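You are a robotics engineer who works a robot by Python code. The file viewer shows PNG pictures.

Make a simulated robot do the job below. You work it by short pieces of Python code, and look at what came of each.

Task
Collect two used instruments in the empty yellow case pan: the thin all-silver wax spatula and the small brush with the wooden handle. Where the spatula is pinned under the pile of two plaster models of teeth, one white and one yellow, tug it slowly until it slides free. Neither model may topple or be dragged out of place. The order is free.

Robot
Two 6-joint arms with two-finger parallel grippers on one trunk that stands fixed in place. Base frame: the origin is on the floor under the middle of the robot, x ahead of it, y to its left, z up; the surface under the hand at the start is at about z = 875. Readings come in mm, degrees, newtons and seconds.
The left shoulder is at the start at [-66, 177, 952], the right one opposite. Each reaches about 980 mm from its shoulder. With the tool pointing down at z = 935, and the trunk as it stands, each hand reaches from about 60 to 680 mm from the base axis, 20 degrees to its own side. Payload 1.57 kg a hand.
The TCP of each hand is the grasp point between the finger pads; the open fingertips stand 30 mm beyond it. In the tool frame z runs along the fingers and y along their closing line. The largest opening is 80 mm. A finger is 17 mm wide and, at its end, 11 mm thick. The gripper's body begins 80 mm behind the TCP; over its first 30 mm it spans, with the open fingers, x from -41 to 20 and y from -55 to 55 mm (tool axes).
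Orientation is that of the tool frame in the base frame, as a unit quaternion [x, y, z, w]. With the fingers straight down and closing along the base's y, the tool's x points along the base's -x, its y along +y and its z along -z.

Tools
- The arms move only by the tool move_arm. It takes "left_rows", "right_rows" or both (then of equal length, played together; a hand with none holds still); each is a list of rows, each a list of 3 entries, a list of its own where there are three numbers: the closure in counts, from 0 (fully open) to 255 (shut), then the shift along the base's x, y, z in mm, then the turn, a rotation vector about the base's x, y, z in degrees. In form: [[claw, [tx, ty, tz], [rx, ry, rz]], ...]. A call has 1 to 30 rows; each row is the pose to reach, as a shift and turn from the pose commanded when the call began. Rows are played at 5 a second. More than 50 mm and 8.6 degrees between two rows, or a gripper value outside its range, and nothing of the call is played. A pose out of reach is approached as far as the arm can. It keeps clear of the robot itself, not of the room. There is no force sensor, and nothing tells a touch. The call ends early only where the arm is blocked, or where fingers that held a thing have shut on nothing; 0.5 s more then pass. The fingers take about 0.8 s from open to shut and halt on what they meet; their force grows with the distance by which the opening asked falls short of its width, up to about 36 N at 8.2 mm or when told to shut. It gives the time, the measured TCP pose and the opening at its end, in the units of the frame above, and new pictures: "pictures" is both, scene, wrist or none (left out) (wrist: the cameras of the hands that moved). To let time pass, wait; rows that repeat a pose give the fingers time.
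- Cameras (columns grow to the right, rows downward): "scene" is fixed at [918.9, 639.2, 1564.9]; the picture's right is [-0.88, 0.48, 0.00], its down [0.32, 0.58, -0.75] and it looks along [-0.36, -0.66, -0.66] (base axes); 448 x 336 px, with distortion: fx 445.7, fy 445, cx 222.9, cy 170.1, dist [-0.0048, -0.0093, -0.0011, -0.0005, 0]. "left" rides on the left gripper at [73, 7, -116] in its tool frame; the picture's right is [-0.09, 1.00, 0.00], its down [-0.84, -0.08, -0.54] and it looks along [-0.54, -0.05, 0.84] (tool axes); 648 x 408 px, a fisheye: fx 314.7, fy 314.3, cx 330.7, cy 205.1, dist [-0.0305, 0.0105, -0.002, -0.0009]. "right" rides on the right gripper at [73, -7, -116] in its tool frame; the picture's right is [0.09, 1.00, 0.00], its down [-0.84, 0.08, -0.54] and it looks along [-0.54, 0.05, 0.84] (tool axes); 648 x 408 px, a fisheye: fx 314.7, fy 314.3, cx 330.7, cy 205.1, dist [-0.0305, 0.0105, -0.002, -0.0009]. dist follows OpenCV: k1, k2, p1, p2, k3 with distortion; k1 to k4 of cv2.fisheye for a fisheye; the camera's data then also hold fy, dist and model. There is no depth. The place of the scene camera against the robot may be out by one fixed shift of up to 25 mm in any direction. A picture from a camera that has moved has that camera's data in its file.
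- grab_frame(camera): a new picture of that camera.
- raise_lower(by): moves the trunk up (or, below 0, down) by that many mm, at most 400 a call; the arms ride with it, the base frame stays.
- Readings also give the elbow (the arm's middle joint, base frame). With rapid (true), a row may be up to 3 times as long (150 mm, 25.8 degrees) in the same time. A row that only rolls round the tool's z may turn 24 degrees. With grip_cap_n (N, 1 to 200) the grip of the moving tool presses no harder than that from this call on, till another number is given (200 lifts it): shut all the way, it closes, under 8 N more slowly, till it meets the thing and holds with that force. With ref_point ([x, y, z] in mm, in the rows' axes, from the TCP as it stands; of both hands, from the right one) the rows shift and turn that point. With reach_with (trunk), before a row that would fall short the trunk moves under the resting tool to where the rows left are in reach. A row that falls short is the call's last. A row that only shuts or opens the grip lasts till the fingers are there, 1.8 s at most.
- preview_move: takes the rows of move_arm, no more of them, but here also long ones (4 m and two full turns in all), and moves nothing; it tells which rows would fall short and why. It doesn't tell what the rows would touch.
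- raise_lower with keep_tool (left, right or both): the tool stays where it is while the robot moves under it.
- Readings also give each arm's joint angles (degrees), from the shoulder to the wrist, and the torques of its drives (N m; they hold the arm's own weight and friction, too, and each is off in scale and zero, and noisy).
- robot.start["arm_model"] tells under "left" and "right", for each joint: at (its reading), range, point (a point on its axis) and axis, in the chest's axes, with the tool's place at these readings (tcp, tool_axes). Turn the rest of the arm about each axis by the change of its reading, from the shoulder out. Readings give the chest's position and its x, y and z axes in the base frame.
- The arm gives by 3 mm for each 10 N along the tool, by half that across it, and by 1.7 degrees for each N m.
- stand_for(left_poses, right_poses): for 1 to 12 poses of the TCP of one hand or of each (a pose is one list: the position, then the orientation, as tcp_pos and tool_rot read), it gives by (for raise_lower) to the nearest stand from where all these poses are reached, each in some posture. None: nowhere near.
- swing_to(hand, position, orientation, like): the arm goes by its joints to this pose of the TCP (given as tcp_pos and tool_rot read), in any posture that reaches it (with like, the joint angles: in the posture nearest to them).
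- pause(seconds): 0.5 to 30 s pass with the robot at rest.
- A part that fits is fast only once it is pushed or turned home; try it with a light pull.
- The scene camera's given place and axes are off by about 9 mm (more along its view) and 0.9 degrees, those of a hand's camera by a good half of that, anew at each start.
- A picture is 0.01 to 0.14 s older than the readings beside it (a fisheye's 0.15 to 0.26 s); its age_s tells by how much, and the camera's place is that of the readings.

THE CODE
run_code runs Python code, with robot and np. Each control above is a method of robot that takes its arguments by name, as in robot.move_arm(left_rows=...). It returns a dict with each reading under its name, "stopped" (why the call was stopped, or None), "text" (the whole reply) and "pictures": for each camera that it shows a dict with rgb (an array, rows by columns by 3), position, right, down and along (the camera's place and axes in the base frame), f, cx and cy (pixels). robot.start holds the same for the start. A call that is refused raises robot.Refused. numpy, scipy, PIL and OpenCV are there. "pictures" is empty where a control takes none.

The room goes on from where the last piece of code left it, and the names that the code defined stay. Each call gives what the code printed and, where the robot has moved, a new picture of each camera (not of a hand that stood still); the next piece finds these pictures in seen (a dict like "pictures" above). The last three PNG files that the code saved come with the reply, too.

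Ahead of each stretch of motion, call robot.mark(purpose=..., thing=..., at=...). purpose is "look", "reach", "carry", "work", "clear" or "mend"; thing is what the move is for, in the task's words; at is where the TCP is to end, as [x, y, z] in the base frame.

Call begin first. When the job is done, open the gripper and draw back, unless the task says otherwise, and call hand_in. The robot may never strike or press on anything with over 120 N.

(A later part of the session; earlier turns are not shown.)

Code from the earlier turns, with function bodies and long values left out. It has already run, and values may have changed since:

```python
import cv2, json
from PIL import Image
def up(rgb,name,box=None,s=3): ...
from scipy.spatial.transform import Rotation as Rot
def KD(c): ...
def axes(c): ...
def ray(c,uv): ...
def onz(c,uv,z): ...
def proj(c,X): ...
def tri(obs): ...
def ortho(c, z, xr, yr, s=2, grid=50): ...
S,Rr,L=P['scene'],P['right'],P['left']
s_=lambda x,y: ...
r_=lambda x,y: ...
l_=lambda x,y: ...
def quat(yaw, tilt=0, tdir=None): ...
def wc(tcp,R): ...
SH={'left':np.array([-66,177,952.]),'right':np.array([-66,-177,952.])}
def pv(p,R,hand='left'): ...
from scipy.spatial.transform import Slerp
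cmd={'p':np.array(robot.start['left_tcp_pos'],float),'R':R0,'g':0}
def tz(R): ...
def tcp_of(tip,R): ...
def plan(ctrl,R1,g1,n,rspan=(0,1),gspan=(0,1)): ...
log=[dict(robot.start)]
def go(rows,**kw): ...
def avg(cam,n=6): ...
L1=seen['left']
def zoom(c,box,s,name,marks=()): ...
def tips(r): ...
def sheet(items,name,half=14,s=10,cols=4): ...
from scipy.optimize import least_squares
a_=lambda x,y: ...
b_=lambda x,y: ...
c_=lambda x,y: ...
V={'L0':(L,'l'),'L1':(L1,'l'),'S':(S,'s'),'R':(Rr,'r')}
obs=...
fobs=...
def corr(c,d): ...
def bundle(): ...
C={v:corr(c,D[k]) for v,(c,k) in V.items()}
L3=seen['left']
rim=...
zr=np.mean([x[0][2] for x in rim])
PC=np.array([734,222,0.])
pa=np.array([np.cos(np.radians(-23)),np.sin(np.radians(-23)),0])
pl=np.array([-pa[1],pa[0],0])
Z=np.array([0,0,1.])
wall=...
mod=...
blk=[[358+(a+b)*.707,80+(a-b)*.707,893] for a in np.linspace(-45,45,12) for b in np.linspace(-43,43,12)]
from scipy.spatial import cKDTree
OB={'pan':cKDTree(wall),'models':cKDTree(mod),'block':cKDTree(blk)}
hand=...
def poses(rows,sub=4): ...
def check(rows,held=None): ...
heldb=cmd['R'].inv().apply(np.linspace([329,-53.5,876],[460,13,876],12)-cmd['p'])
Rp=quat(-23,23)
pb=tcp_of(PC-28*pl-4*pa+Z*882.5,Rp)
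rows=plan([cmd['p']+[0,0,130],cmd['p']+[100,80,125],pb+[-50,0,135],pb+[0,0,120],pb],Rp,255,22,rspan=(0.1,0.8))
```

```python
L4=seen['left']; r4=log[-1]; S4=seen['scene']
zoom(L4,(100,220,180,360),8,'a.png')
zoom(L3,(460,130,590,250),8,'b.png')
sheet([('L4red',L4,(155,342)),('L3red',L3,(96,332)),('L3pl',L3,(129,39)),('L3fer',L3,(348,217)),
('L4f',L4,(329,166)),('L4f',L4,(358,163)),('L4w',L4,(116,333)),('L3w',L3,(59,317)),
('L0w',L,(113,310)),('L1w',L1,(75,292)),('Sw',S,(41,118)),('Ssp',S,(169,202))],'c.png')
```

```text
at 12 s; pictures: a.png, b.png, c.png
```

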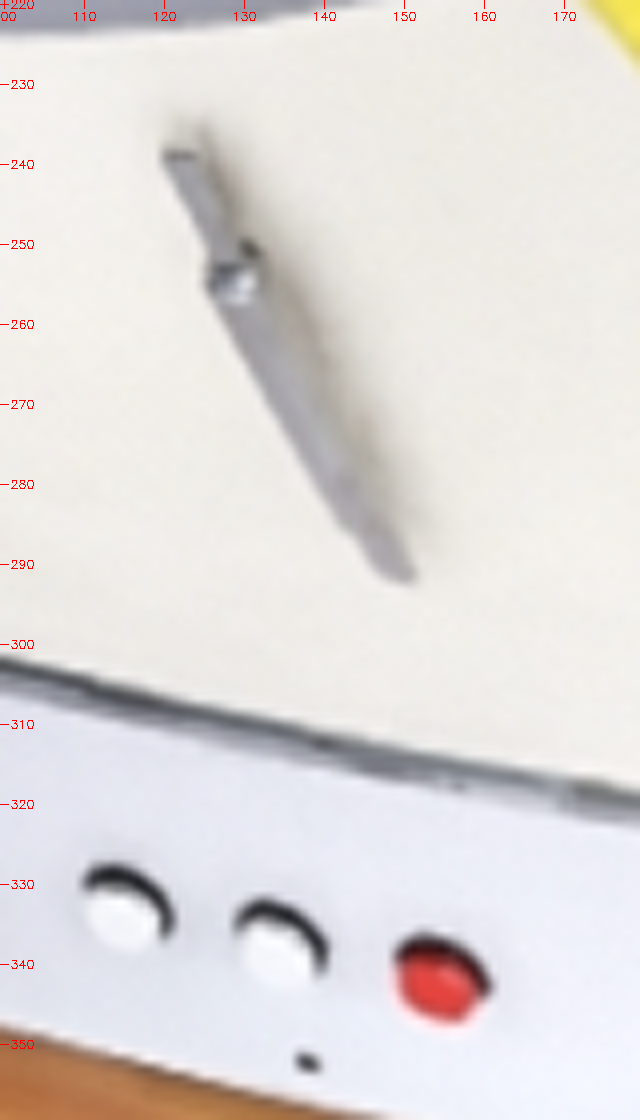

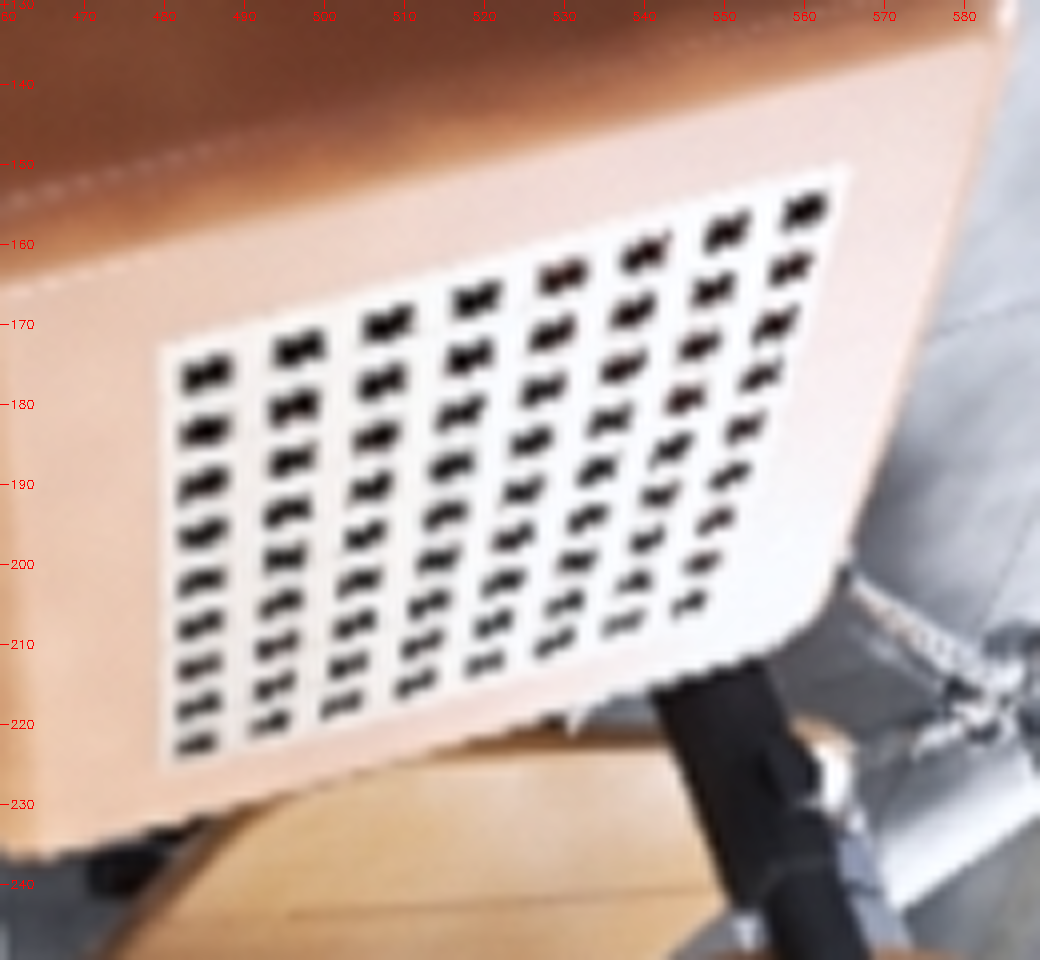

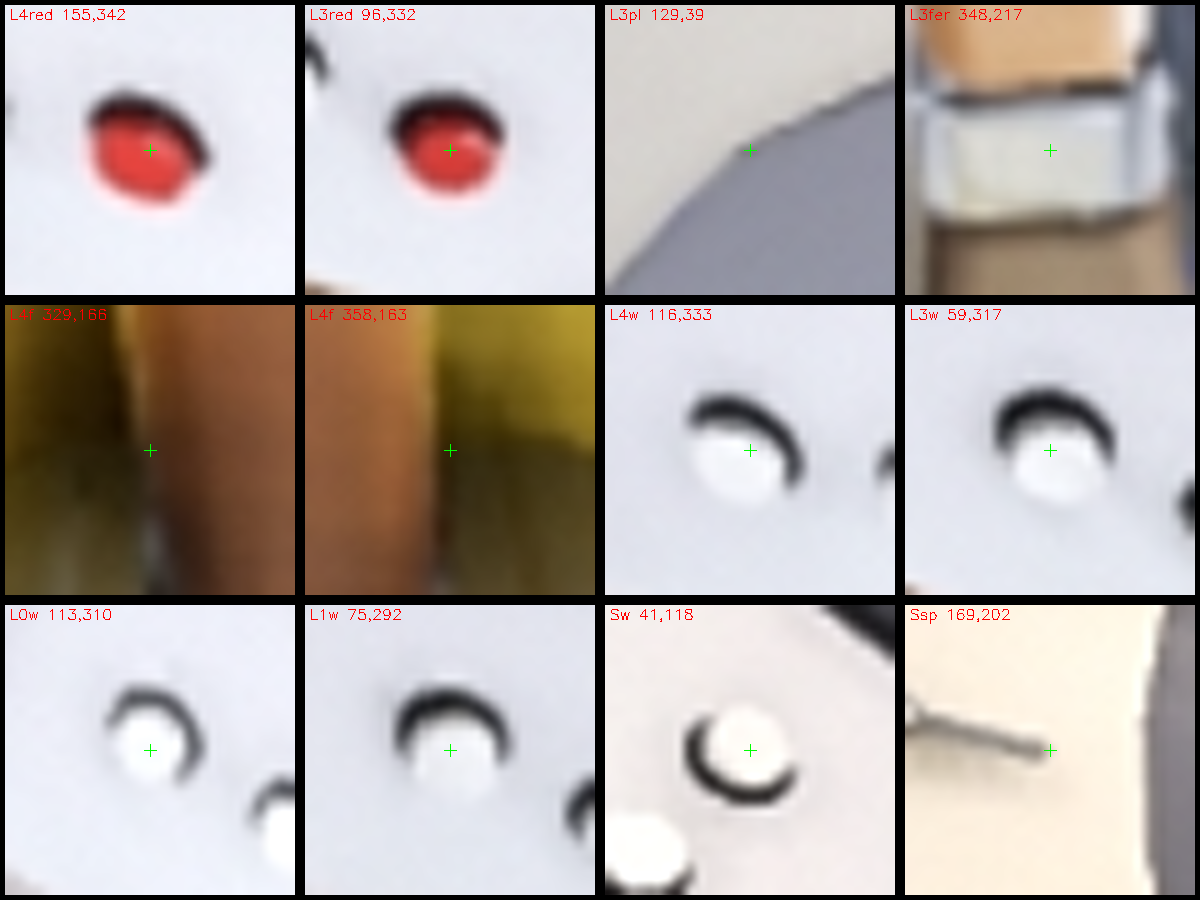

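```python
V['L3']=(L3,'l'); V['L4']=(L4,'l')
g_=lambda x,y:(460+x/8-.5,130+y/8-.5)
for n,p in dict(A=(207,372),B=(804,209),C=(688,604),D=(197,743)).items(): obs[n]['L3']=g_(*p)
obs['red'].update(L3=(96,333.2),L4=(154.0,343.6)); obs['pl']['L3']=(128,39)
obs['w']={'L4':(114.9,334.6),'L3':(59.8,318.9),'L0':(112.9,309.9),'L1':(75.4,293.2),'S':(40.7,117.1)}
obs['spfar']['L4']=(149.6,292.2); obs['spnear']={'L4':(121.8,239),'S':(168.6,202.2)}; obs['spc1']['L4']=(128.6,254)
def bundle():
    names=list(obs); X0=np.array([tri([(V[v][0],uv) for v,uv in obs[n].items()])[0] for n in names]); LV=[v for v in V if V[v][1]=='l']; m=21+6*len(LV)
    def un(x): return {'l':x[:6],'s':x[6:12],'r':x[12:18]},x[18:21],dict(zip(LV,x[21:m].reshape(-1,6))),x[m:].reshape(-1,3)
    def cams(D,E): return {v:corr(c,D[k]+E.get(v,0)) for v,(c,k) in V.items()}
    def res(x):
        D,f,E,X=un(x); C=cams(D,E); out=[]
        for n,p in zip(names,X):
            for v,uv in obs[n].items(): out+=list((proj(C[v],p)[0]-uv)/0.6)
        for v,r,sg,uv in fobs:
            p=np.array(r['left_tcp_pos'])+Rot.from_quat(r['left_tool_rot']).apply([f[0],sg*(r['left_gripper_width']/2+f[1]),f[2]])
            out+=list((proj(corr(V[v][0],D['l']),p)[0]-uv)/0.8)
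        out+=list(D['l']/([3]*3+[.35]*3))+list(D['r']/([3]*3+[.35]*3))+list(D['s']/([14]*3+[.6]*3))+list((f-[7,0,30])/[2,.5,1])
        for e in E.values(): out+=list(e/([.6]*3+[.1]*3))
        return np.array(out)
    s=least_squares(res,np.r_[np.zeros(18),7,0,30,np.zeros(6*len(LV)),X0.ravel()],loss='soft_l1')
    D,f,E,X=un(s.x); sd=np.sqrt(np.diag(np.linalg.inv(s.jac.T@s.jac)))[m:].reshape(-1,3)
    print('rms',np.sqrt(np.mean(s.fun**2)).round(2),'max',np.abs(s.fun).max().round(1),{k:v.round(2) for k,v in D.items()},f.round(1))
    for n,p,e in zip(names,X,sd): print(n,p.round(1),e.round(1))
    return D,dict(zip(names,X)),cams(D,E)
D,X,C=bundle()
d=X['spfar']-X['spnear']; hs=np.degrees(np.arctan2(d[1],d[0])); mid=(X['spfar']+X['spnear'])/2; print(hs,np.linalg.norm(d),mid)
h=d/np.linalg.norm(d); h[2]=0
Rs=quat(hs,36); gs=tcp_of([*(mid-6*h)[:2],880],Rs); print(gs,np.linalg.norm(wc(gs,Rs)-SH['left']))
pres=gs-40*tz(Rs)
g0=cmd['g']; cmd['g']=155
rows=[[155,[0,0,0],[0,0,0]]]+plan([cmd['p']+[-25,8,125],cmd['p']+[-25,-40,120],pres+[-25,70,75],pres],Rs,155,14,rspan=(0.12,0.85))
cmd['g']=g0
check(rows)
```

```text
rms 0.56 max 3.4 {'l': array([-4.  , -1.42, -4.6 ,  0.15,  0.32,  0.12]), 's': array([-5.92, -8.14, 13.39,  0.21,  0.02,  0.34]), 'r': array([ 1.49,  3.28,  2.86,  0.32,  0.11, -0.08])} [ 6.8  0.3 29.9]
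A [355.8  44.1 891.9] [2.2 1.3 2.1]
B [321.9  78.1 891.9] [2.2 1.3 2.1]
C [360.  116.4 891.6] [2.2 1.2 2. ]
D [393.6  81.8 891.7] [2.1 1.2 2. ]
br1 [464.2   4.4 883.6] [1.9 1.3 2. ]
br2 [454.6  21.1 884.2] [2.  1.3 2. ]
fer [426.4  -4.8 884.6] [2.  1.3 2.1]
red [ 940.9 -319.7  925.6] [2.3 2.7 2.6]
grn [ 356.9 -229.7  932.8] [2.3 2.3 2.6]
pl [ 345.9 -135.9  875. ] [2.3 1.6 2.6]
spfar [ 811.1 -134.3  878. ] [1.8 1.9 2.2]
spc2 [ 785.2 -107.4  877.7] [2.3 2.1 2.4]
spc1 [721.8 -33.  880.2] [1.7 1.8 2. ]
w [ 878.  -382.6  926. ] [2.4 2.9 2.6]
spnear [701.1 -10.8 878.7] [1.8 2.8 2.2]
-48.30933400544687 165.4061927622089 [756.11507511 -72.58645896 878.35142276]
[740.39623009 -54.93822642 904.27050983] 744.481682146716
hand {'pan': 13.3, 'models': 46.3, 'block': 204.9} minz 879.0
step 36.4 4.1 reach 733.0 topz 1013.0
every row is in reach
at 12 s; pictures: scene
```

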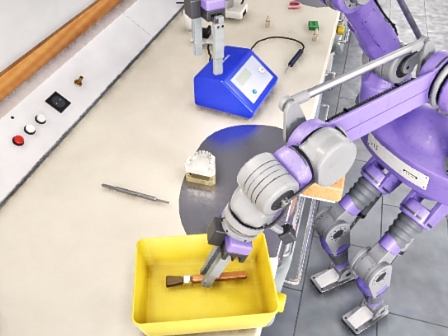

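```python
g0=cmd['g']; cmd['g']=155
rows=plan([cmd['p']+[-25,14,130],cmd['p']+[-25,-35,130],pres+[-25,70,80],pres],Rs,155,15,rspan=(0.12,0.85))
cmd['g']=g0
ps,RR=poses(rows,2)
dd=[round(float(OB['pan'].query(p+R.apply(hand))[0].min())) for p,R in zip(ps,RR)]; print(dd)
print('at grasp',{k:round(float(t.query(gs+Rs.apply(hand))[0].min()),1) for k,t in OB.items()})
if min(dd)>=12:
    robot.mark(purpose='clear',thing='small brush with the wooden handle',at=cmd['p'].round(1).tolist())
    r=go([[155,[0,0,0],[0,0,0]]])
    if r['left_gripper_width']>24:
        robot.mark(purpose='reach',thing='thin all-silver wax spatula',at=gs.round(1).tolist())
        r=go(rows)
```

```text
[14, 14, 14, 14, 15, 17, 18, 19, 19, 21, 30, 39, 51, 57, 52, 48, 48, 52, 59, 67, 77, 86, 81, 78, 75, 74, 73, 72, 72, 72, 72]
at grasp {'pan': 64.5, 'models': 25.4, 'block': 210.8}
clock: 12.2
left_tcp_pos: [708.7, 202.5, 910.3]
left_tool_rot: [0.196, 0.96, -0.04, 0.197]
left_gripper_width: 30.8
left_joint angles: [5.3, 45.9, 0.0, 83.6, 13.5, 60.4, -32.8]
left_joint torques: [-1.09, -26.63, 0.57, -10.88, 0.39, -0.08, -0.06]
left_elbow: [216.8, 200.0, 1145.9]
right_tcp_pos: [536.0, -139.8, 1134.5]
right_tool_rot: [0.0, 1.0, 0.0, 0.0]
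right_gripper_width: 80.1
right_joint angles: [-4.0, 35.1, 0.0, 46.8, -0.7, 80.4, 4.0]
right_joint torques: [0.19, -21.25, -0.11, -9.18, 0.02, 0.2, 0.01]
right_elbow: [175.2, -162.5, 1193.9]
left joints allow a turn about the tool's z of: [140.0, -200.0]
trunk travel left (down, up): [-237.0, 91.0]
chest position: [-96.9, -0.4, 957.9]
chest axes: [[0.9859, 0.0, -0.1671], [0.0, 1.0, 0.0], [0.1671, 0.0, 0.9859]]
cmd [708.6 202.4 910.1] err [0.1 0.1 0.2] [-0.05 -0.18 -0.07] stopped None
clock: 15.6
left_tcp_pos: [725.1, -34.7, 936.8]
left_tool_rot: [0.388, 0.868, -0.127, 0.283]
left_gripper_width: 31.1
left_joint angles: [-9.8, 50.8, 0.0, 79.1, 25.2, 53.7, -49.1]
left_joint torques: [-2.08, -28.47, 0.79, -11.62, 0.52, -0.57, 0.0]
left_elbow: [227.9, 131.2, 1120.9]
right_tcp_pos: [536.1, -139.8, 1134.4]
right_tool_rot: [0.0, 1.0, 0.0, 0.0]
right_gripper_width: 80.1
right_joint angles: [-4.0, 35.1, 0.0, 46.8, -0.7, 80.4, 4.0]
right_joint torques: [-0.01, -21.51, 0.18, -9.12, 0.06, 0.14, -0.01]
right_elbow: [175.2, -162.5, 1193.9]
left joints allow a turn about the tool's z of: [120.0, -220.0]
trunk travel left (down, up): [-237.0, 91.0]
chest position: [-96.7, -0.4, 957.9]
chest axes: [[0.9859, 0.0, -0.1672], [0.0, 1.0, 0.0], [0.1672, 0.0, 0.9859]]
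cmd [724.8 -37.4 936.6] err [0.3 2.7 0.2] [-0.14 -0.05  0.12] stopped None
at 16 s; pictures: scene, left
```

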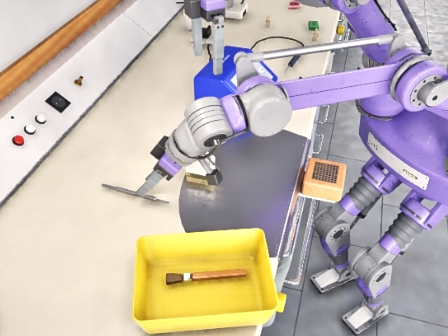

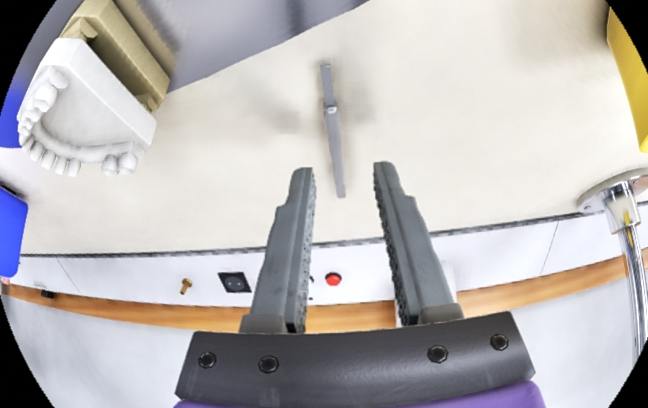

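```python
L5=seen['left']; r5=log[-1]; S5=seen['scene']
t=[cv2.resize(c['rgb'][140:336,90:310],None,fx=3,fy=3,interpolation=cv2.INTER_CUBIC) for c in (S,S4,S5)]
df=lambda a,b: np.clip(np.abs(a.astype(int)-b)*3,0,255).astype(np.uint8)
Image.fromarray(np.vstack([np.hstack([t[1],t[2]]),np.hstack([df(t[0],t[1]),df(t[0],t[2])])])).save('a.png')
zoom(L5,(270,40,420,300),5,'b.png')
```

```text
at 16 s; pictures: a.png, b.png
```

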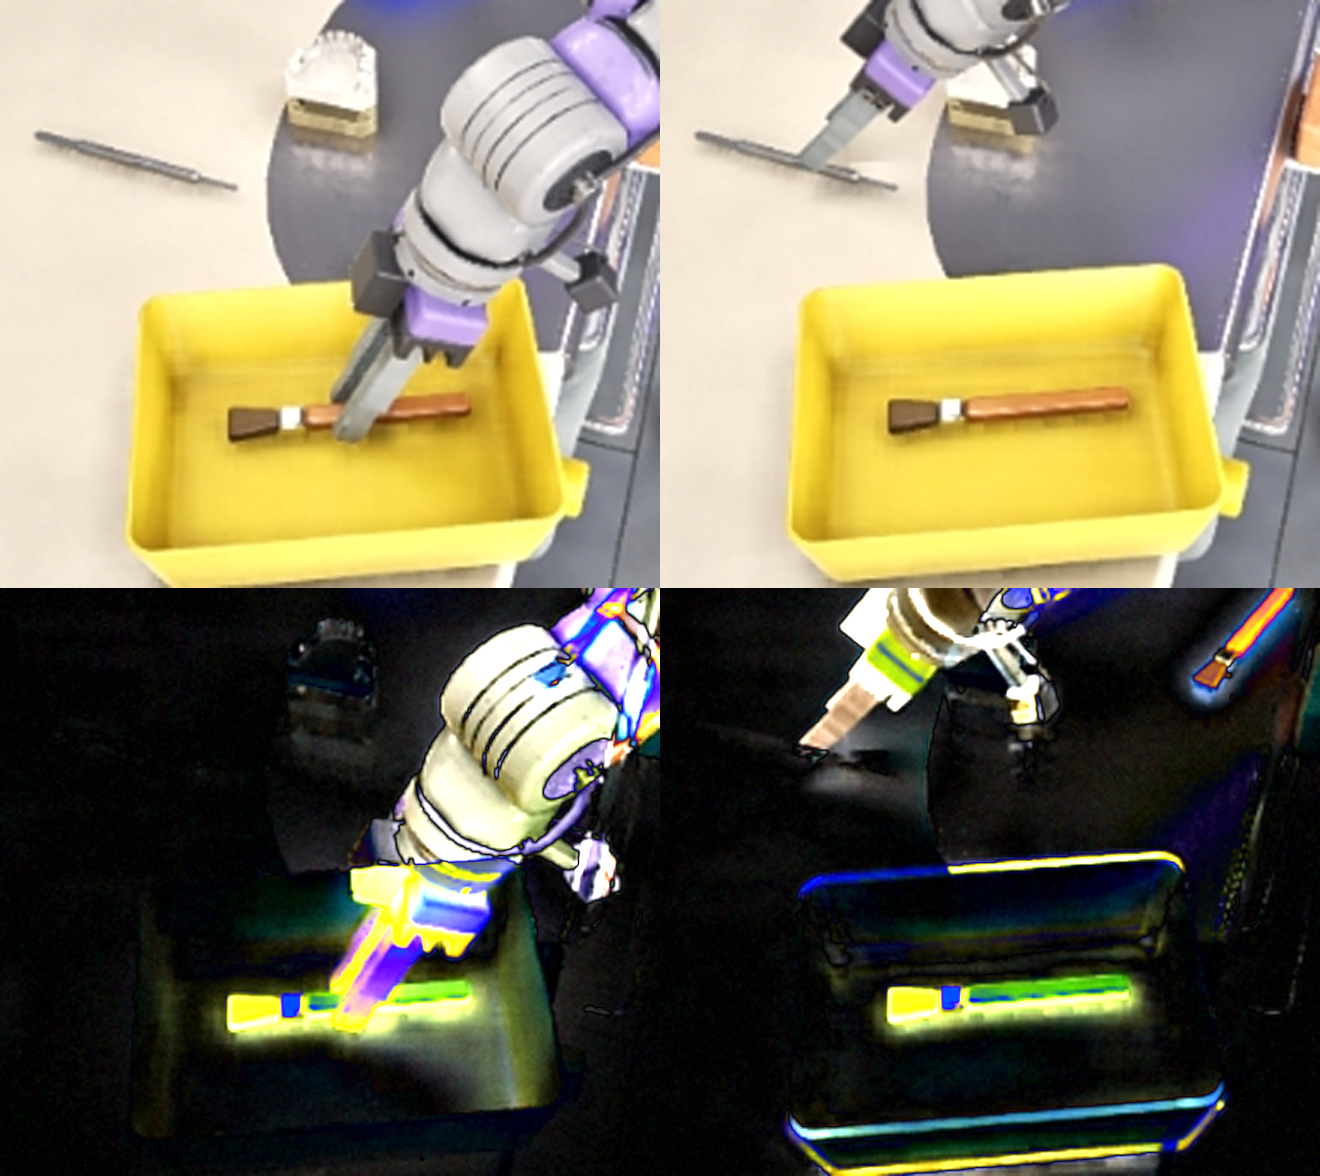

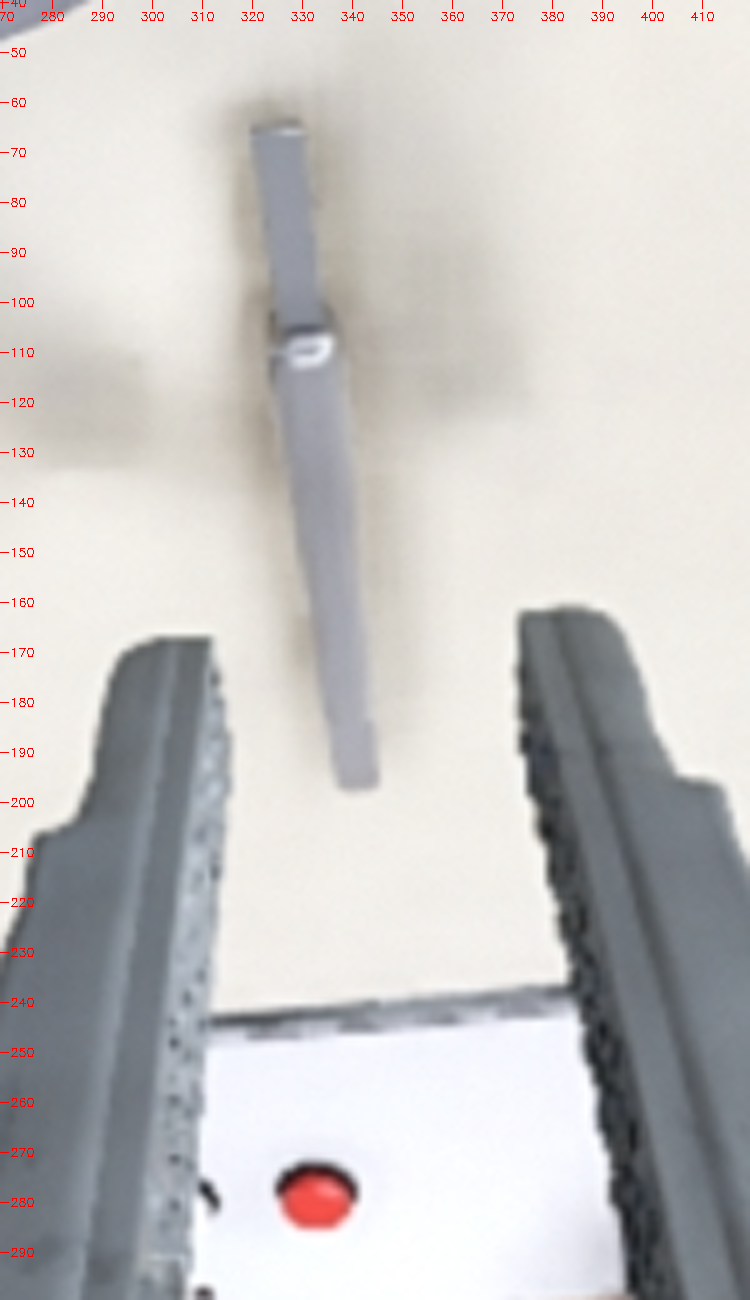

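```python
V['L5']=(L5,'l'); e_=lambda x,y:(270+x/5-.5,40+y/5-.5)
obs['spnear']['L5']=e_(277,128); obs['spfar']['L5']=e_(358,790); obs['red']['L5']=e_(317,1202); obs['spc1']['L5']=e_(304,340)
fobs+=[('L5',r5,-1,e_(212,637)),('L5',r5,1,e_(519,611))]
D,X,C=bundle()
d=X['spfar']-X['spnear']; hs=np.degrees(np.arctan2(d[1],d[0])); mid=(X['spfar']+X['spnear'])/2; print(hs,np.linalg.norm(d),mid)
print('handle width',np.linalg.norm(onz(C['L5'],e_(288,470),878.5)-onz(C['L5'],e_(355,465),878.5)))
Image.fromarray(ortho(C['L5'],878.5,(660,830),(-150,20),5,10)).save('a.png')
print('white model back corner',tri([(C['L5'],(156,121)),(C['S'],s_(520,322))]))
print('teeth',tri([(C['L5'],(127,168)),(C['R'],r_(378,692)),(C['L0'],l_(297,780))]))
for c in (S,S5):
    c2=corr(c,D['s']); o=ortho(c2,938,(570,900),(80,380),2,0).astype(int); m=(o[...,0]-o[...,2]>90)&(o[...,1]>170)
    ii,jj=np.nonzero(m); W=np.c_[900-ii/2,380-jj/2,0*ii]-PC; u=W@pa; v=W@pl
    print([round(float(v[(abs(u-k)<3)].min()),1) for k in (-80,0,80)],[round(float(f(u[abs(v+30)<3])),1) for f in (np.min,np.max)])
```

```text
rms 0.6 max 3.3 {'l': array([-4.36, -1.64, -8.97,  0.11,  0.27,  0.1 ]), 's': array([ -4.84, -10.44,   9.85,   0.21,   0.02,   0.38]), 'r': array([ 0.59,  2.9 , -0.23,  0.23,  0.2 , -0.07])} [ 7.4  0.8 29.8]
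A [352.8  43.2 893.3] [1.4 0.9 1.8]
B [318.7  77.4 893.4] [1.5 1.  1.9]
C [357.  115.8 893.1] [1.6 1.  1.8]
D [390.8  81.1 893.2] [1.5 0.9 1.8]
br1 [461.8   3.2 884.8] [1.3 0.8 1.8]
br2 [452.2  20.  885.4] [1.3 0.8 1.8]
fer [423.8  -6.  885.8] [1.4 0.8 1.9]
red [ 940.9 -322.4  926.1] [1.8 2.1 2.1]
grn [ 354.  -232.1  934.3] [1.5 2.  2.3]
pl [ 342.8 -137.9  876.3] [1.4 1.2 2.3]
spfar [ 810.  -136.2  878.7] [1.2 1.4 1.8]
spc2 [ 784.  -109.1  878.6] [1.9 1.6 2.2]
spc1 [720.1 -35.  881.2] [1.1 1.2 1.8]
w [ 877.4 -385.5  926.9] [1.9 2.3 2.1]
spnear [699.5 -12.2 879.6] [1.3 1.3 1.9]
-48.31261401308675 166.08796142890807 [754.74153664 -74.19905209 879.19674744]
handle width 8.303632951188282
white model back corner (array([636.4, -62.5, 902. ]), [0.5, 0.5])
teeth (array([626.8, -67.2, 924.5]), [2.3, 0.4, 2.6])
[-83.6, -85.9, -85.8] [-116.9, 114.3]
[-83.2, -91.3, -91.4] [-116.7, 114.3]
at 16 s; pictures: a.png
```

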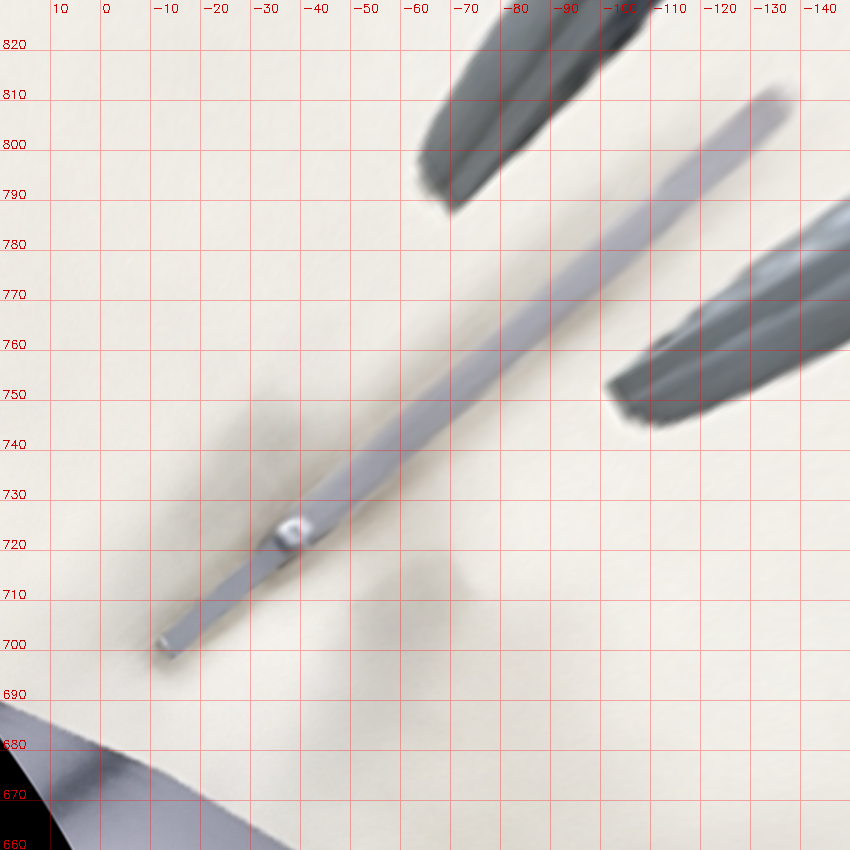

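```python
PC=PC-5.5*pl; OB['pan']=cKDTree(np.array(wall)-5.5*pl)
h=d/np.linalg.norm(d); h[2]=0
Rs=quat(hs,37); gs=tcp_of([*(mid-1*h)[:2],880.6],Rs)+[0,-0.7,0]
rows=plan([gs],Rs,170,6); check(rows)
robot.mark(purpose='reach',thing='thin all-silver wax spatula',at=gs.round(1).tolist())
r=go(rows,pictures='wrist')
if r: 
    L6=r['pictures']['left']; zoom(L6,(270,60,420,260),6,'b.png')
```

```text
hand {'pan': 62.3, 'models': 24.9, 'block': 204.9} minz 875.2
step 10.4 0.2 reach 744.0 topz 937.0
every row is in reach
clock: 17.1
left_tcp_pos: [740.8, -61.4, 905.1]
left_tool_rot: [0.387, 0.866, -0.128, 0.289]
left_gripper_width: 28.0
left_joint angles: [-11.5, 58.5, 0.0, 77.5, 24.4, 52.6, -47.5]
left_joint torques: [-1.69, -29.96, 0.62, -11.3, 0.4, -0.56, 0.05]
left_elbow: [244.0, 117.9, 1079.7]
right_tcp_pos: [536.1, -139.8, 1134.5]
right_tool_rot: [0.0, 1.0, 0.0, 0.0]
right_gripper_width: 80.1
right_joint angles: [-4.0, 35.1, 0.0, 46.8, -0.7, 80.4, 4.0]
right_joint torques: [0.21, -21.54, 0.18, -9.48, -0.01, 0.22, 0.05]
right_elbow: [175.2, -162.5, 1193.9]
left joints allow a turn about the tool's z of: [120.0, -220.0]
trunk travel left (down, up): [-237.0, 91.0]
chest position: [-96.8, -0.4, 957.9]
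chest axes: [[0.9859, 0.0, -0.1672], [0.0, 1.0, 0.0], [0.1672, 0.0, 0.9859]]
cmd [742.1 -60.7 904.6] err [-1.3 -0.7  0.5] [0.18 0.01 0.19] stopped None
at 17 s; pictures: scene, left, b.png
```

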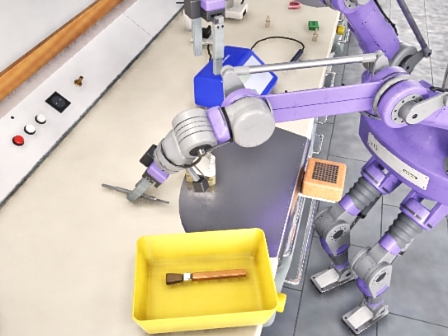

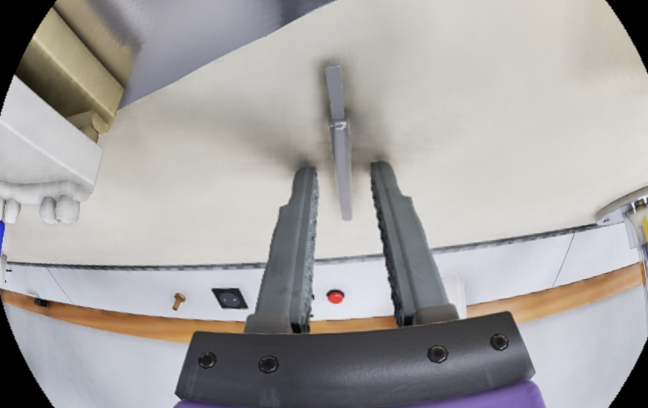

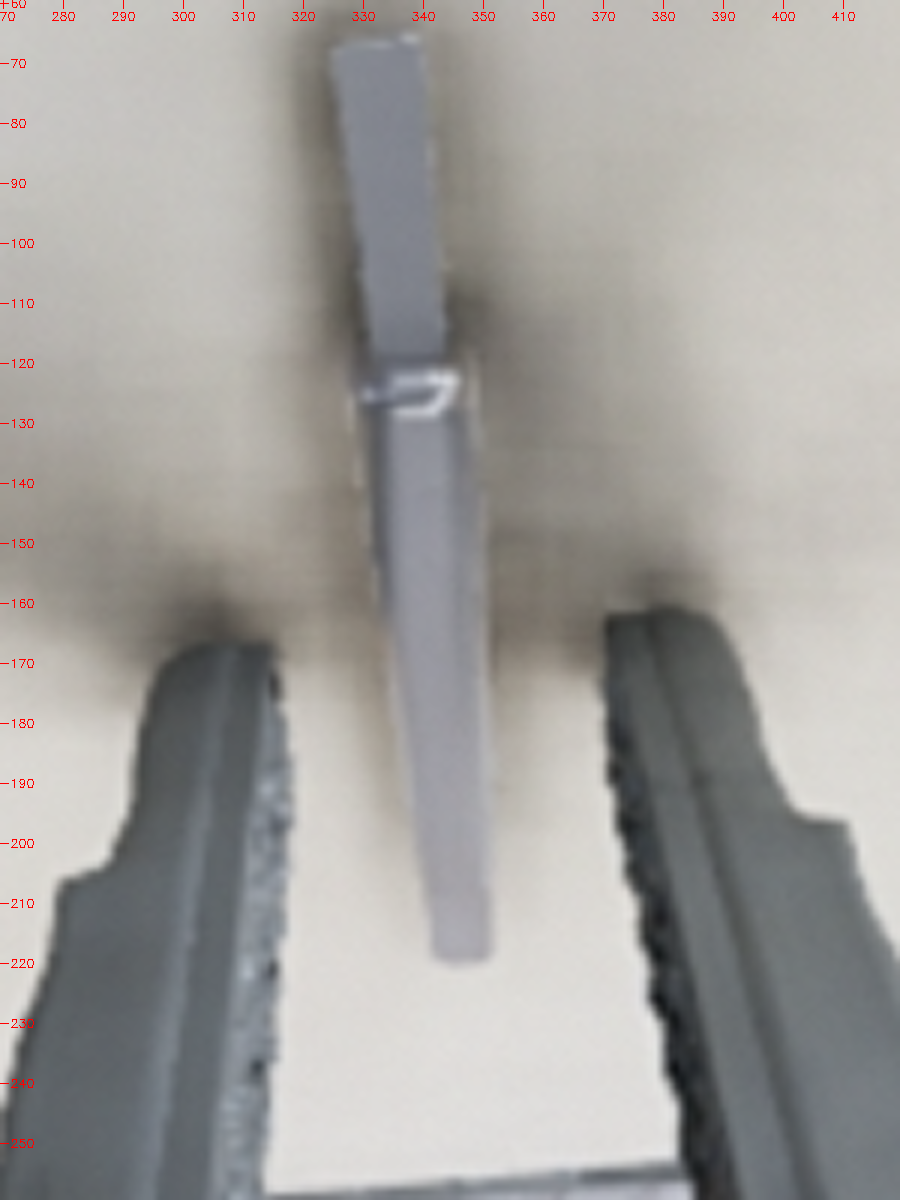

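```python
r6=log[-1]; V['L6']=(L6,'l'); k_=lambda x,y:(270+x/6-.5,60+y/6-.5)
obs['spnear']['L6']=k_(377,42); obs['spfar']['L6']=k_(462,964); obs['red']['L6']=(335.5,297.5); obs['spc1']['L6']=k_(408,382)
fobs+=[('L6',r6,-1,k_(272,643)),('L6',r6,1,k_(606,616))]
D,X,C=bundle()
R6=Rot.from_quat(r6['left_tool_rot']); cor=np.array(r6['left_tcp_pos'])+R6.apply([7.4,0,29.8]); m2=(X['spfar']+X['spnear'])/2
print('corner',cor.round(1),'spatula mid',m2.round(1))
if m2[2]-cor[2]>1.8:
    r=go([[255,[0,0,0],[0,0,0]]],grip_cap_n=25)
```

```text
rms 0.75 max 4.0 {'l': array([-4.66, -2.1 , -9.51,  0.17,  0.29,  0.12]), 's': array([ -3.66, -11.18,   9.77,   0.22,   0.08,   0.35]), 'r': array([ 0.45,  2.75, -0.7 ,  0.24,  0.25, -0.04])} [ 7.5  0.9 29.8]
A [352.4  42.7 893.3] [1.4 0.9 1.8]
B [318.4  76.9 893.3] [1.5 1.  1.8]
C [356.7 115.3 893.1] [1.6 1.  1.8]
D [390.4  80.6 893.2] [1.5 0.9 1.8]
br1 [461.5   2.7 884.8] [1.3 0.8 1.8]
br2 [451.9  19.4 885.5] [1.3 0.8 1.8]
fer [423.5  -6.6 885.8] [1.3 0.8 1.9]
red [ 941.1 -323.1  926.5] [1.7 2.  2. ]
grn [ 353.6 -232.7  934.2] [1.4 2.  2.3]
pl [ 342.4 -138.5  876.3] [1.3 1.2 2.3]
spfar [ 809.7 -136.8  879.3] [1.1 1.4 1.8]
spc2 [ 783.8 -109.7  879. ] [1.9 1.6 2.2]
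spc1 [719.7 -35.7 881.3] [1.1 1.2 1.8]
w [ 877.3 -386.3  927.5] [1.8 2.2 2.1]
spnear [699.2 -12.7 879.8] [1.2 1.3 1.9]
corner [748.8 -70.3 876.8] spatula mid [754.4 -74.7 879.5]
clock: 18.4
left_tcp_pos: [742.5, -60.4, 905.8]
left_tool_rot: [0.386, 0.865, -0.131, 0.291]
left_gripper_width: 7.6
left_joint angles: [-11.3, 58.1, 0.0, 78.1, 25.2, 52.5, -47.9]
left_joint torques: [-1.76, -30.57, 0.62, -11.03, 0.33, -0.61, 0.04]
left_elbow: [247.3, 118.8, 1081.8]
right_tcp_pos: [536.1, -139.8, 1134.4]
right_tool_rot: [0.0, 1.0, 0.0, 0.0]
right_gripper_width: 80.1
right_joint angles: [-4.0, 35.1, 0.0, 46.8, -0.7, 80.4, 4.0]
right_joint torques: [0.01, -21.74, 0.47, -9.08, 0.0, 0.12, 0.02]
right_elbow: [175.2, -162.5, 1193.9]
left joints allow a turn about the tool's z of: [120.0, -220.0]
trunk travel left (down, up): [-237.0, 91.0]
chest position: [-96.7, -0.4, 957.9]
chest axes: [[0.9859, 0.0, -0.1672], [0.0, 1.0, 0.0], [0.1672, 0.0, 0.9859]]
cmd [742.1 -60.7 904.6] err [0.4 0.3 1.2] [-0.25 -0.07  0.18] stopped None
at 18 s; pictures: scene, left
```

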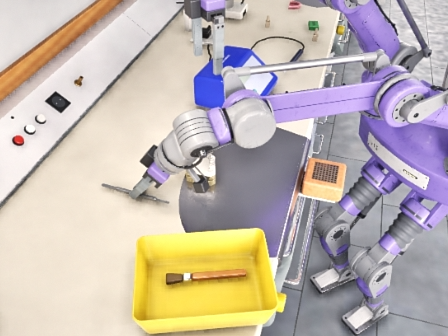

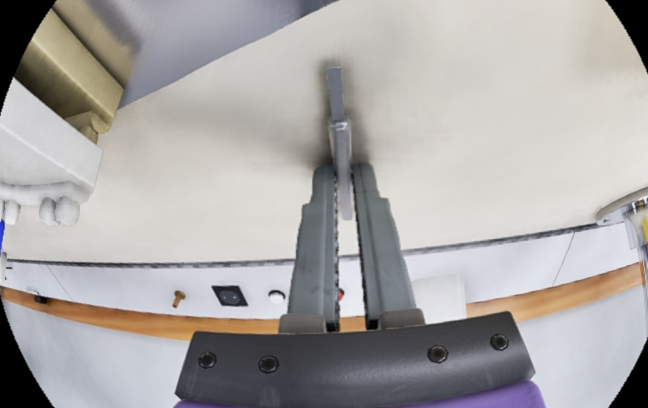

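```python
L7=seen['left']; r7=log[-1]
helds=cmd['R'].inv().apply(np.linspace(X['spnear'],X['spfar'],14)-[0,0,4]-cmd['p'])
Rq=quat(-23,37); pq=tcp_of(PC+18*pl-3*pa+Z*885.8,Rq)
rows=plan([cmd['p']+[-12,10,105],cmd['p']+[-50,40,160],pq+[-25,-70,150],pq+[-5,2,135],pq],Rq,255,22,rspan=(0.15,0.75))
check(rows,helds)
ps,RR=poses(rows,1)
print([round(float(OB['pan'].query(p+R.apply(hand))[0].min())) for p,R in zip(ps,RR)])
print([round(float(OB['pan'].query(p+R.apply(helds))[0].min())) for p,R in zip(ps,RR)])
print([round(float(np.linalg.norm(wc(p,R)-SH['left']))) for p,R in zip(ps,RR)])
```

```text
hand {'pan': 23.5, 'models': 24.9, 'block': 212.3} minz 875.2
held {'pan': 18.8, 'models': 55.6, 'block': 262.1} minz 875.3
step 31.7 2.9 reach 745.0 topz 1042.0
every row is in reach
[63, 63, 66, 71, 79, 89, 102, 114, 108, 95, 83, 76, 75, 71, 59, 55, 56, 43, 33, 28, 24, 23, 24]
[150, 149, 147, 144, 139, 133, 128, 122, 114, 103, 92, 81, 74, 69, 63, 52, 39, 29, 25, 22, 20, 19, 19]
[744, 745, 745, 745, 745, 744, 741, 735, 729, 722, 717, 712, 708, 705, 702, 699, 698, 696, 693, 691, 689, 687, 687]
at 18 s; pictures: scene
```

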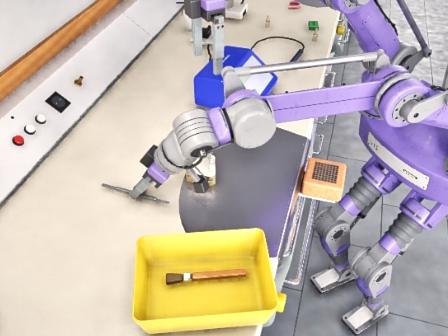

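```python
rows=plan([cmd['p']+[-12,10,90],cmd['p']+[-42,40,130],pq+[-22,-70,125],pq+[-3,2,125],pq],Rq,255,20,rspan=(0.15,0.75))
check(rows,helds)
robot.mark(purpose='carry',thing='thin all-silver wax spatula',at=pq.round(1).tolist())
r=go(rows)
```

```text
hand {'pan': 23.5, 'models': 24.9, 'block': 212.3} minz 875.2
held {'pan': 18.9, 'models': 56.5, 'block': 257.1} minz 875.3
step 32.6 3.2 reach 745.0 topz 1021.0
every row is in reach
clock: 20.4
left_tcp_pos: [713.2, 24.7, 1012.3]
left_tool_rot: [0.325, 0.89, -0.111, 0.299]
left_gripper_width: 0.0
left_joint angles: [-6.0, 41.7, 0.0, 73.8, 25.0, 51.3, -45.1]
left_joint torques: [-0.95, -26.91, 0.69, -11.07, 0.49, -0.7, -0.02]
left_elbow: [202.4, 153.7, 1166.6]
right_tcp_pos: [535.7, -139.6, 1134.6]
right_tool_rot: [0.0, 1.0, 0.0, 0.0]
right_gripper_width: 80.1
right_joint angles: [-4.0, 35.1, 0.0, 46.8, -0.7, 80.4, 4.0]
right_joint torques: [-0.06, -21.3, 0.14, -9.18, 0.03, 0.12, 0.09]
right_elbow: [175.2, -162.5, 1193.9]
left joints allow a turn about the tool's z of: [120.0, -210.0]
trunk travel left (down, up): [-237.0, 91.0]
chest position: [-97.0, -0.2, 957.8]
chest axes: [[0.986, -0.0001, -0.1669], [0.0001, 1.0, -0.0002], [0.1669, 0.0002, 0.986]]
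stopped in row 8 (left hand): the held thing left the tool; the commanded pose is now the measured one
cmd [719.5 241.7 909.8] err [  -6.3 -217.   102.5] [ -0.27  -0.08 -17.18] stopped stopped in row 8 (left hand): the held thing left the tool; the commanded pose is now the measured one
at 20 s; pictures: scene, left
```

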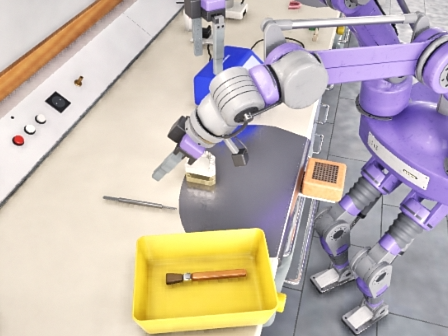

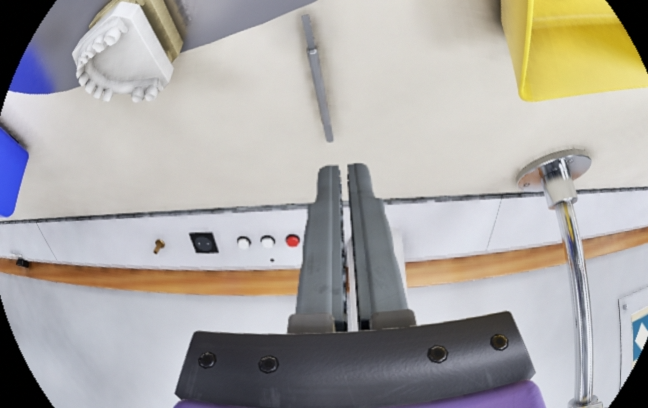

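```python
r8=log[-1]; L8=seen['left']; S8=seen['scene']
cmd.update(p=np.array(r8['left_tcp_pos'],float),R=Rot.from_quat(r8['left_tool_rot']),g=255)
def gam(c): 
    o=dict(c); o['rgb']=(255*(c['rgb']/255.)**0.7).astype(np.uint8); return o
zoom(L8,(270,0,400,260),5,'a.png')
zoom(gam(L7),(305,140,385,240),12,'b.png')
t=[cv2.resize(gam(c)['rgb'][y:y+110,x:x+70],None,fx=6,fy=6,interpolation=cv2.INTER_CUBIC) for c,x,y in ((L,220,160),(L,405,150),(Rr,395,150))]
t2=[cv2.resize(c['rgb'][y:y+42,x:x+42],None,fx=10,fy=10,interpolation=cv2.INTER_CUBIC) for c,x,y in ((S8,143,145),(S4,192,252),(S5,125,160))]
Image.fromarray(np.vstack([np.hstack(t),np.hstack(t2)])).save('c.png')
```

```text
at 20 s; pictures: a.png, b.png, c.png
```

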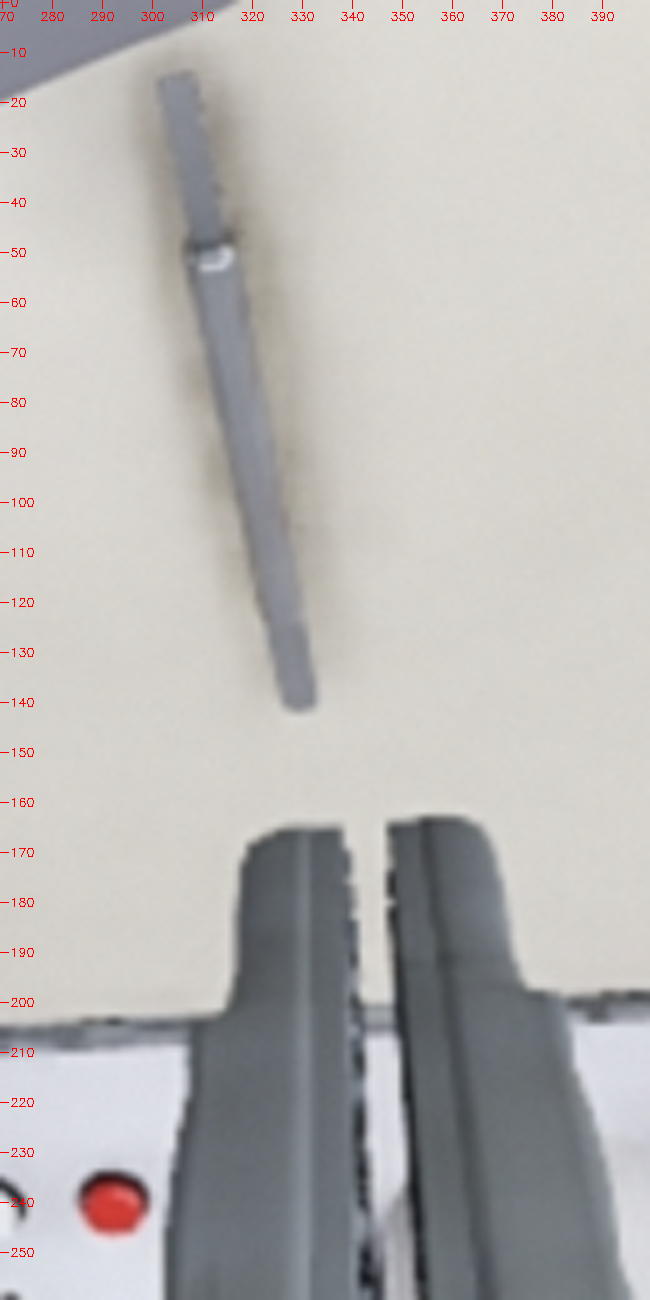

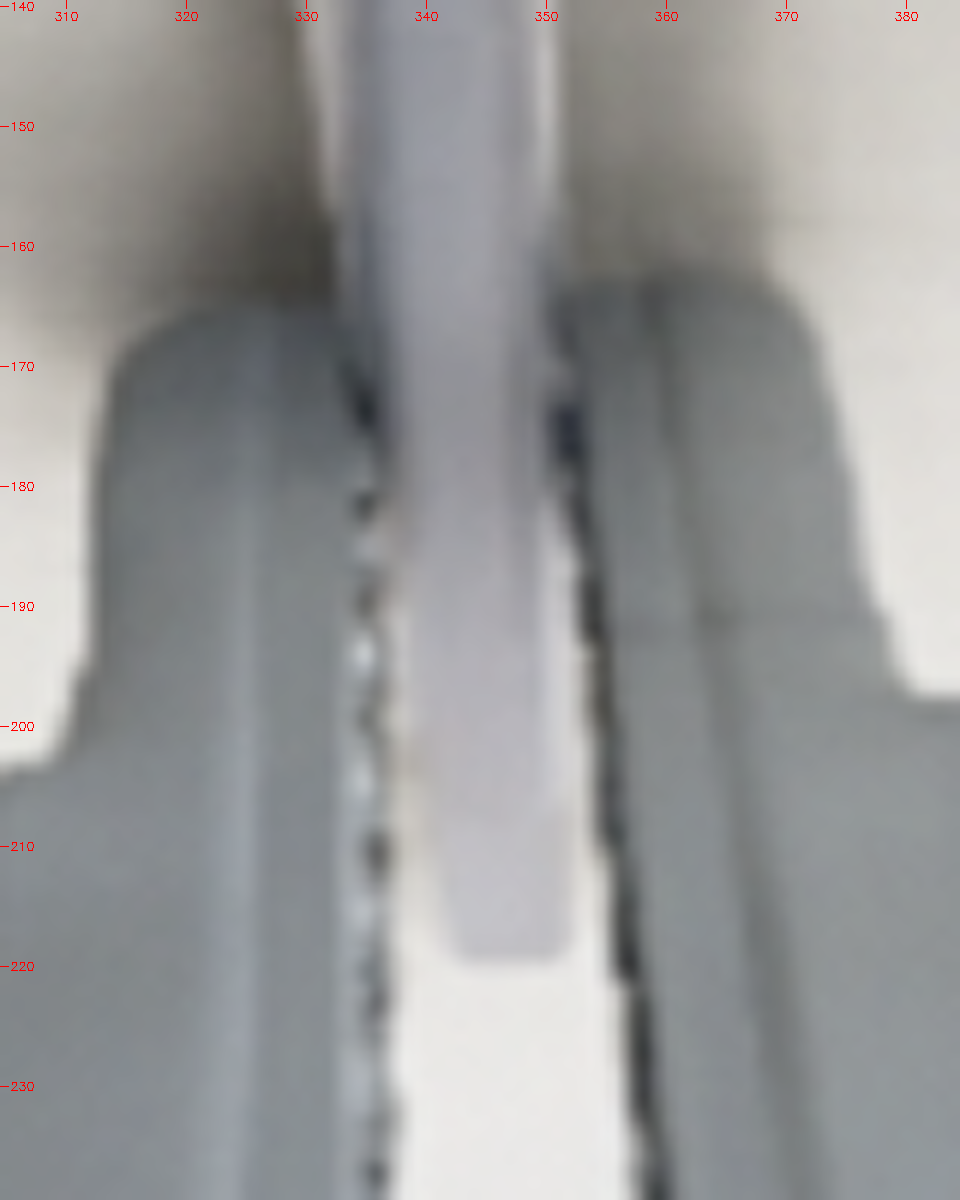

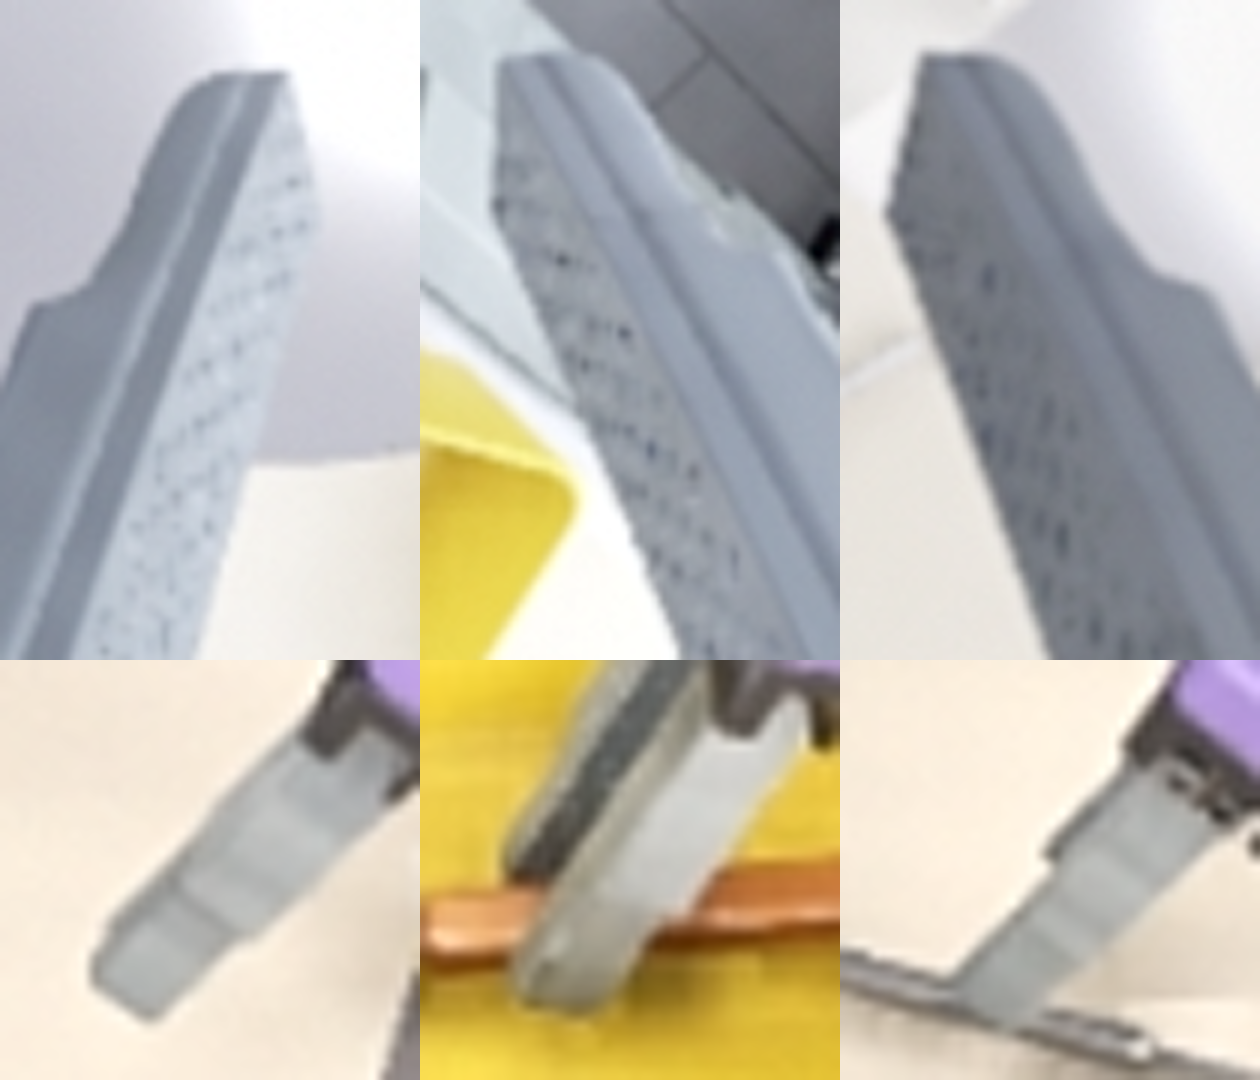

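```python
f=robot.grab_frame(camera='left'); print(f['text']); L9=f['pictures']['left']; S9=robot.grab_frame(camera='scene')['pictures']['scene']; R9=robot.grab_frame(camera='right')['pictures']['right']
zoom(L9,(270,0,400,260),5,'a.png'); zoom(S9,(90,170,200,225),10,'b.png'); zoom(R9,(280,100,480,300),5,'c.png')
```

```text
taken
at 20 s; pictures: a.png, b.png, c.png
```

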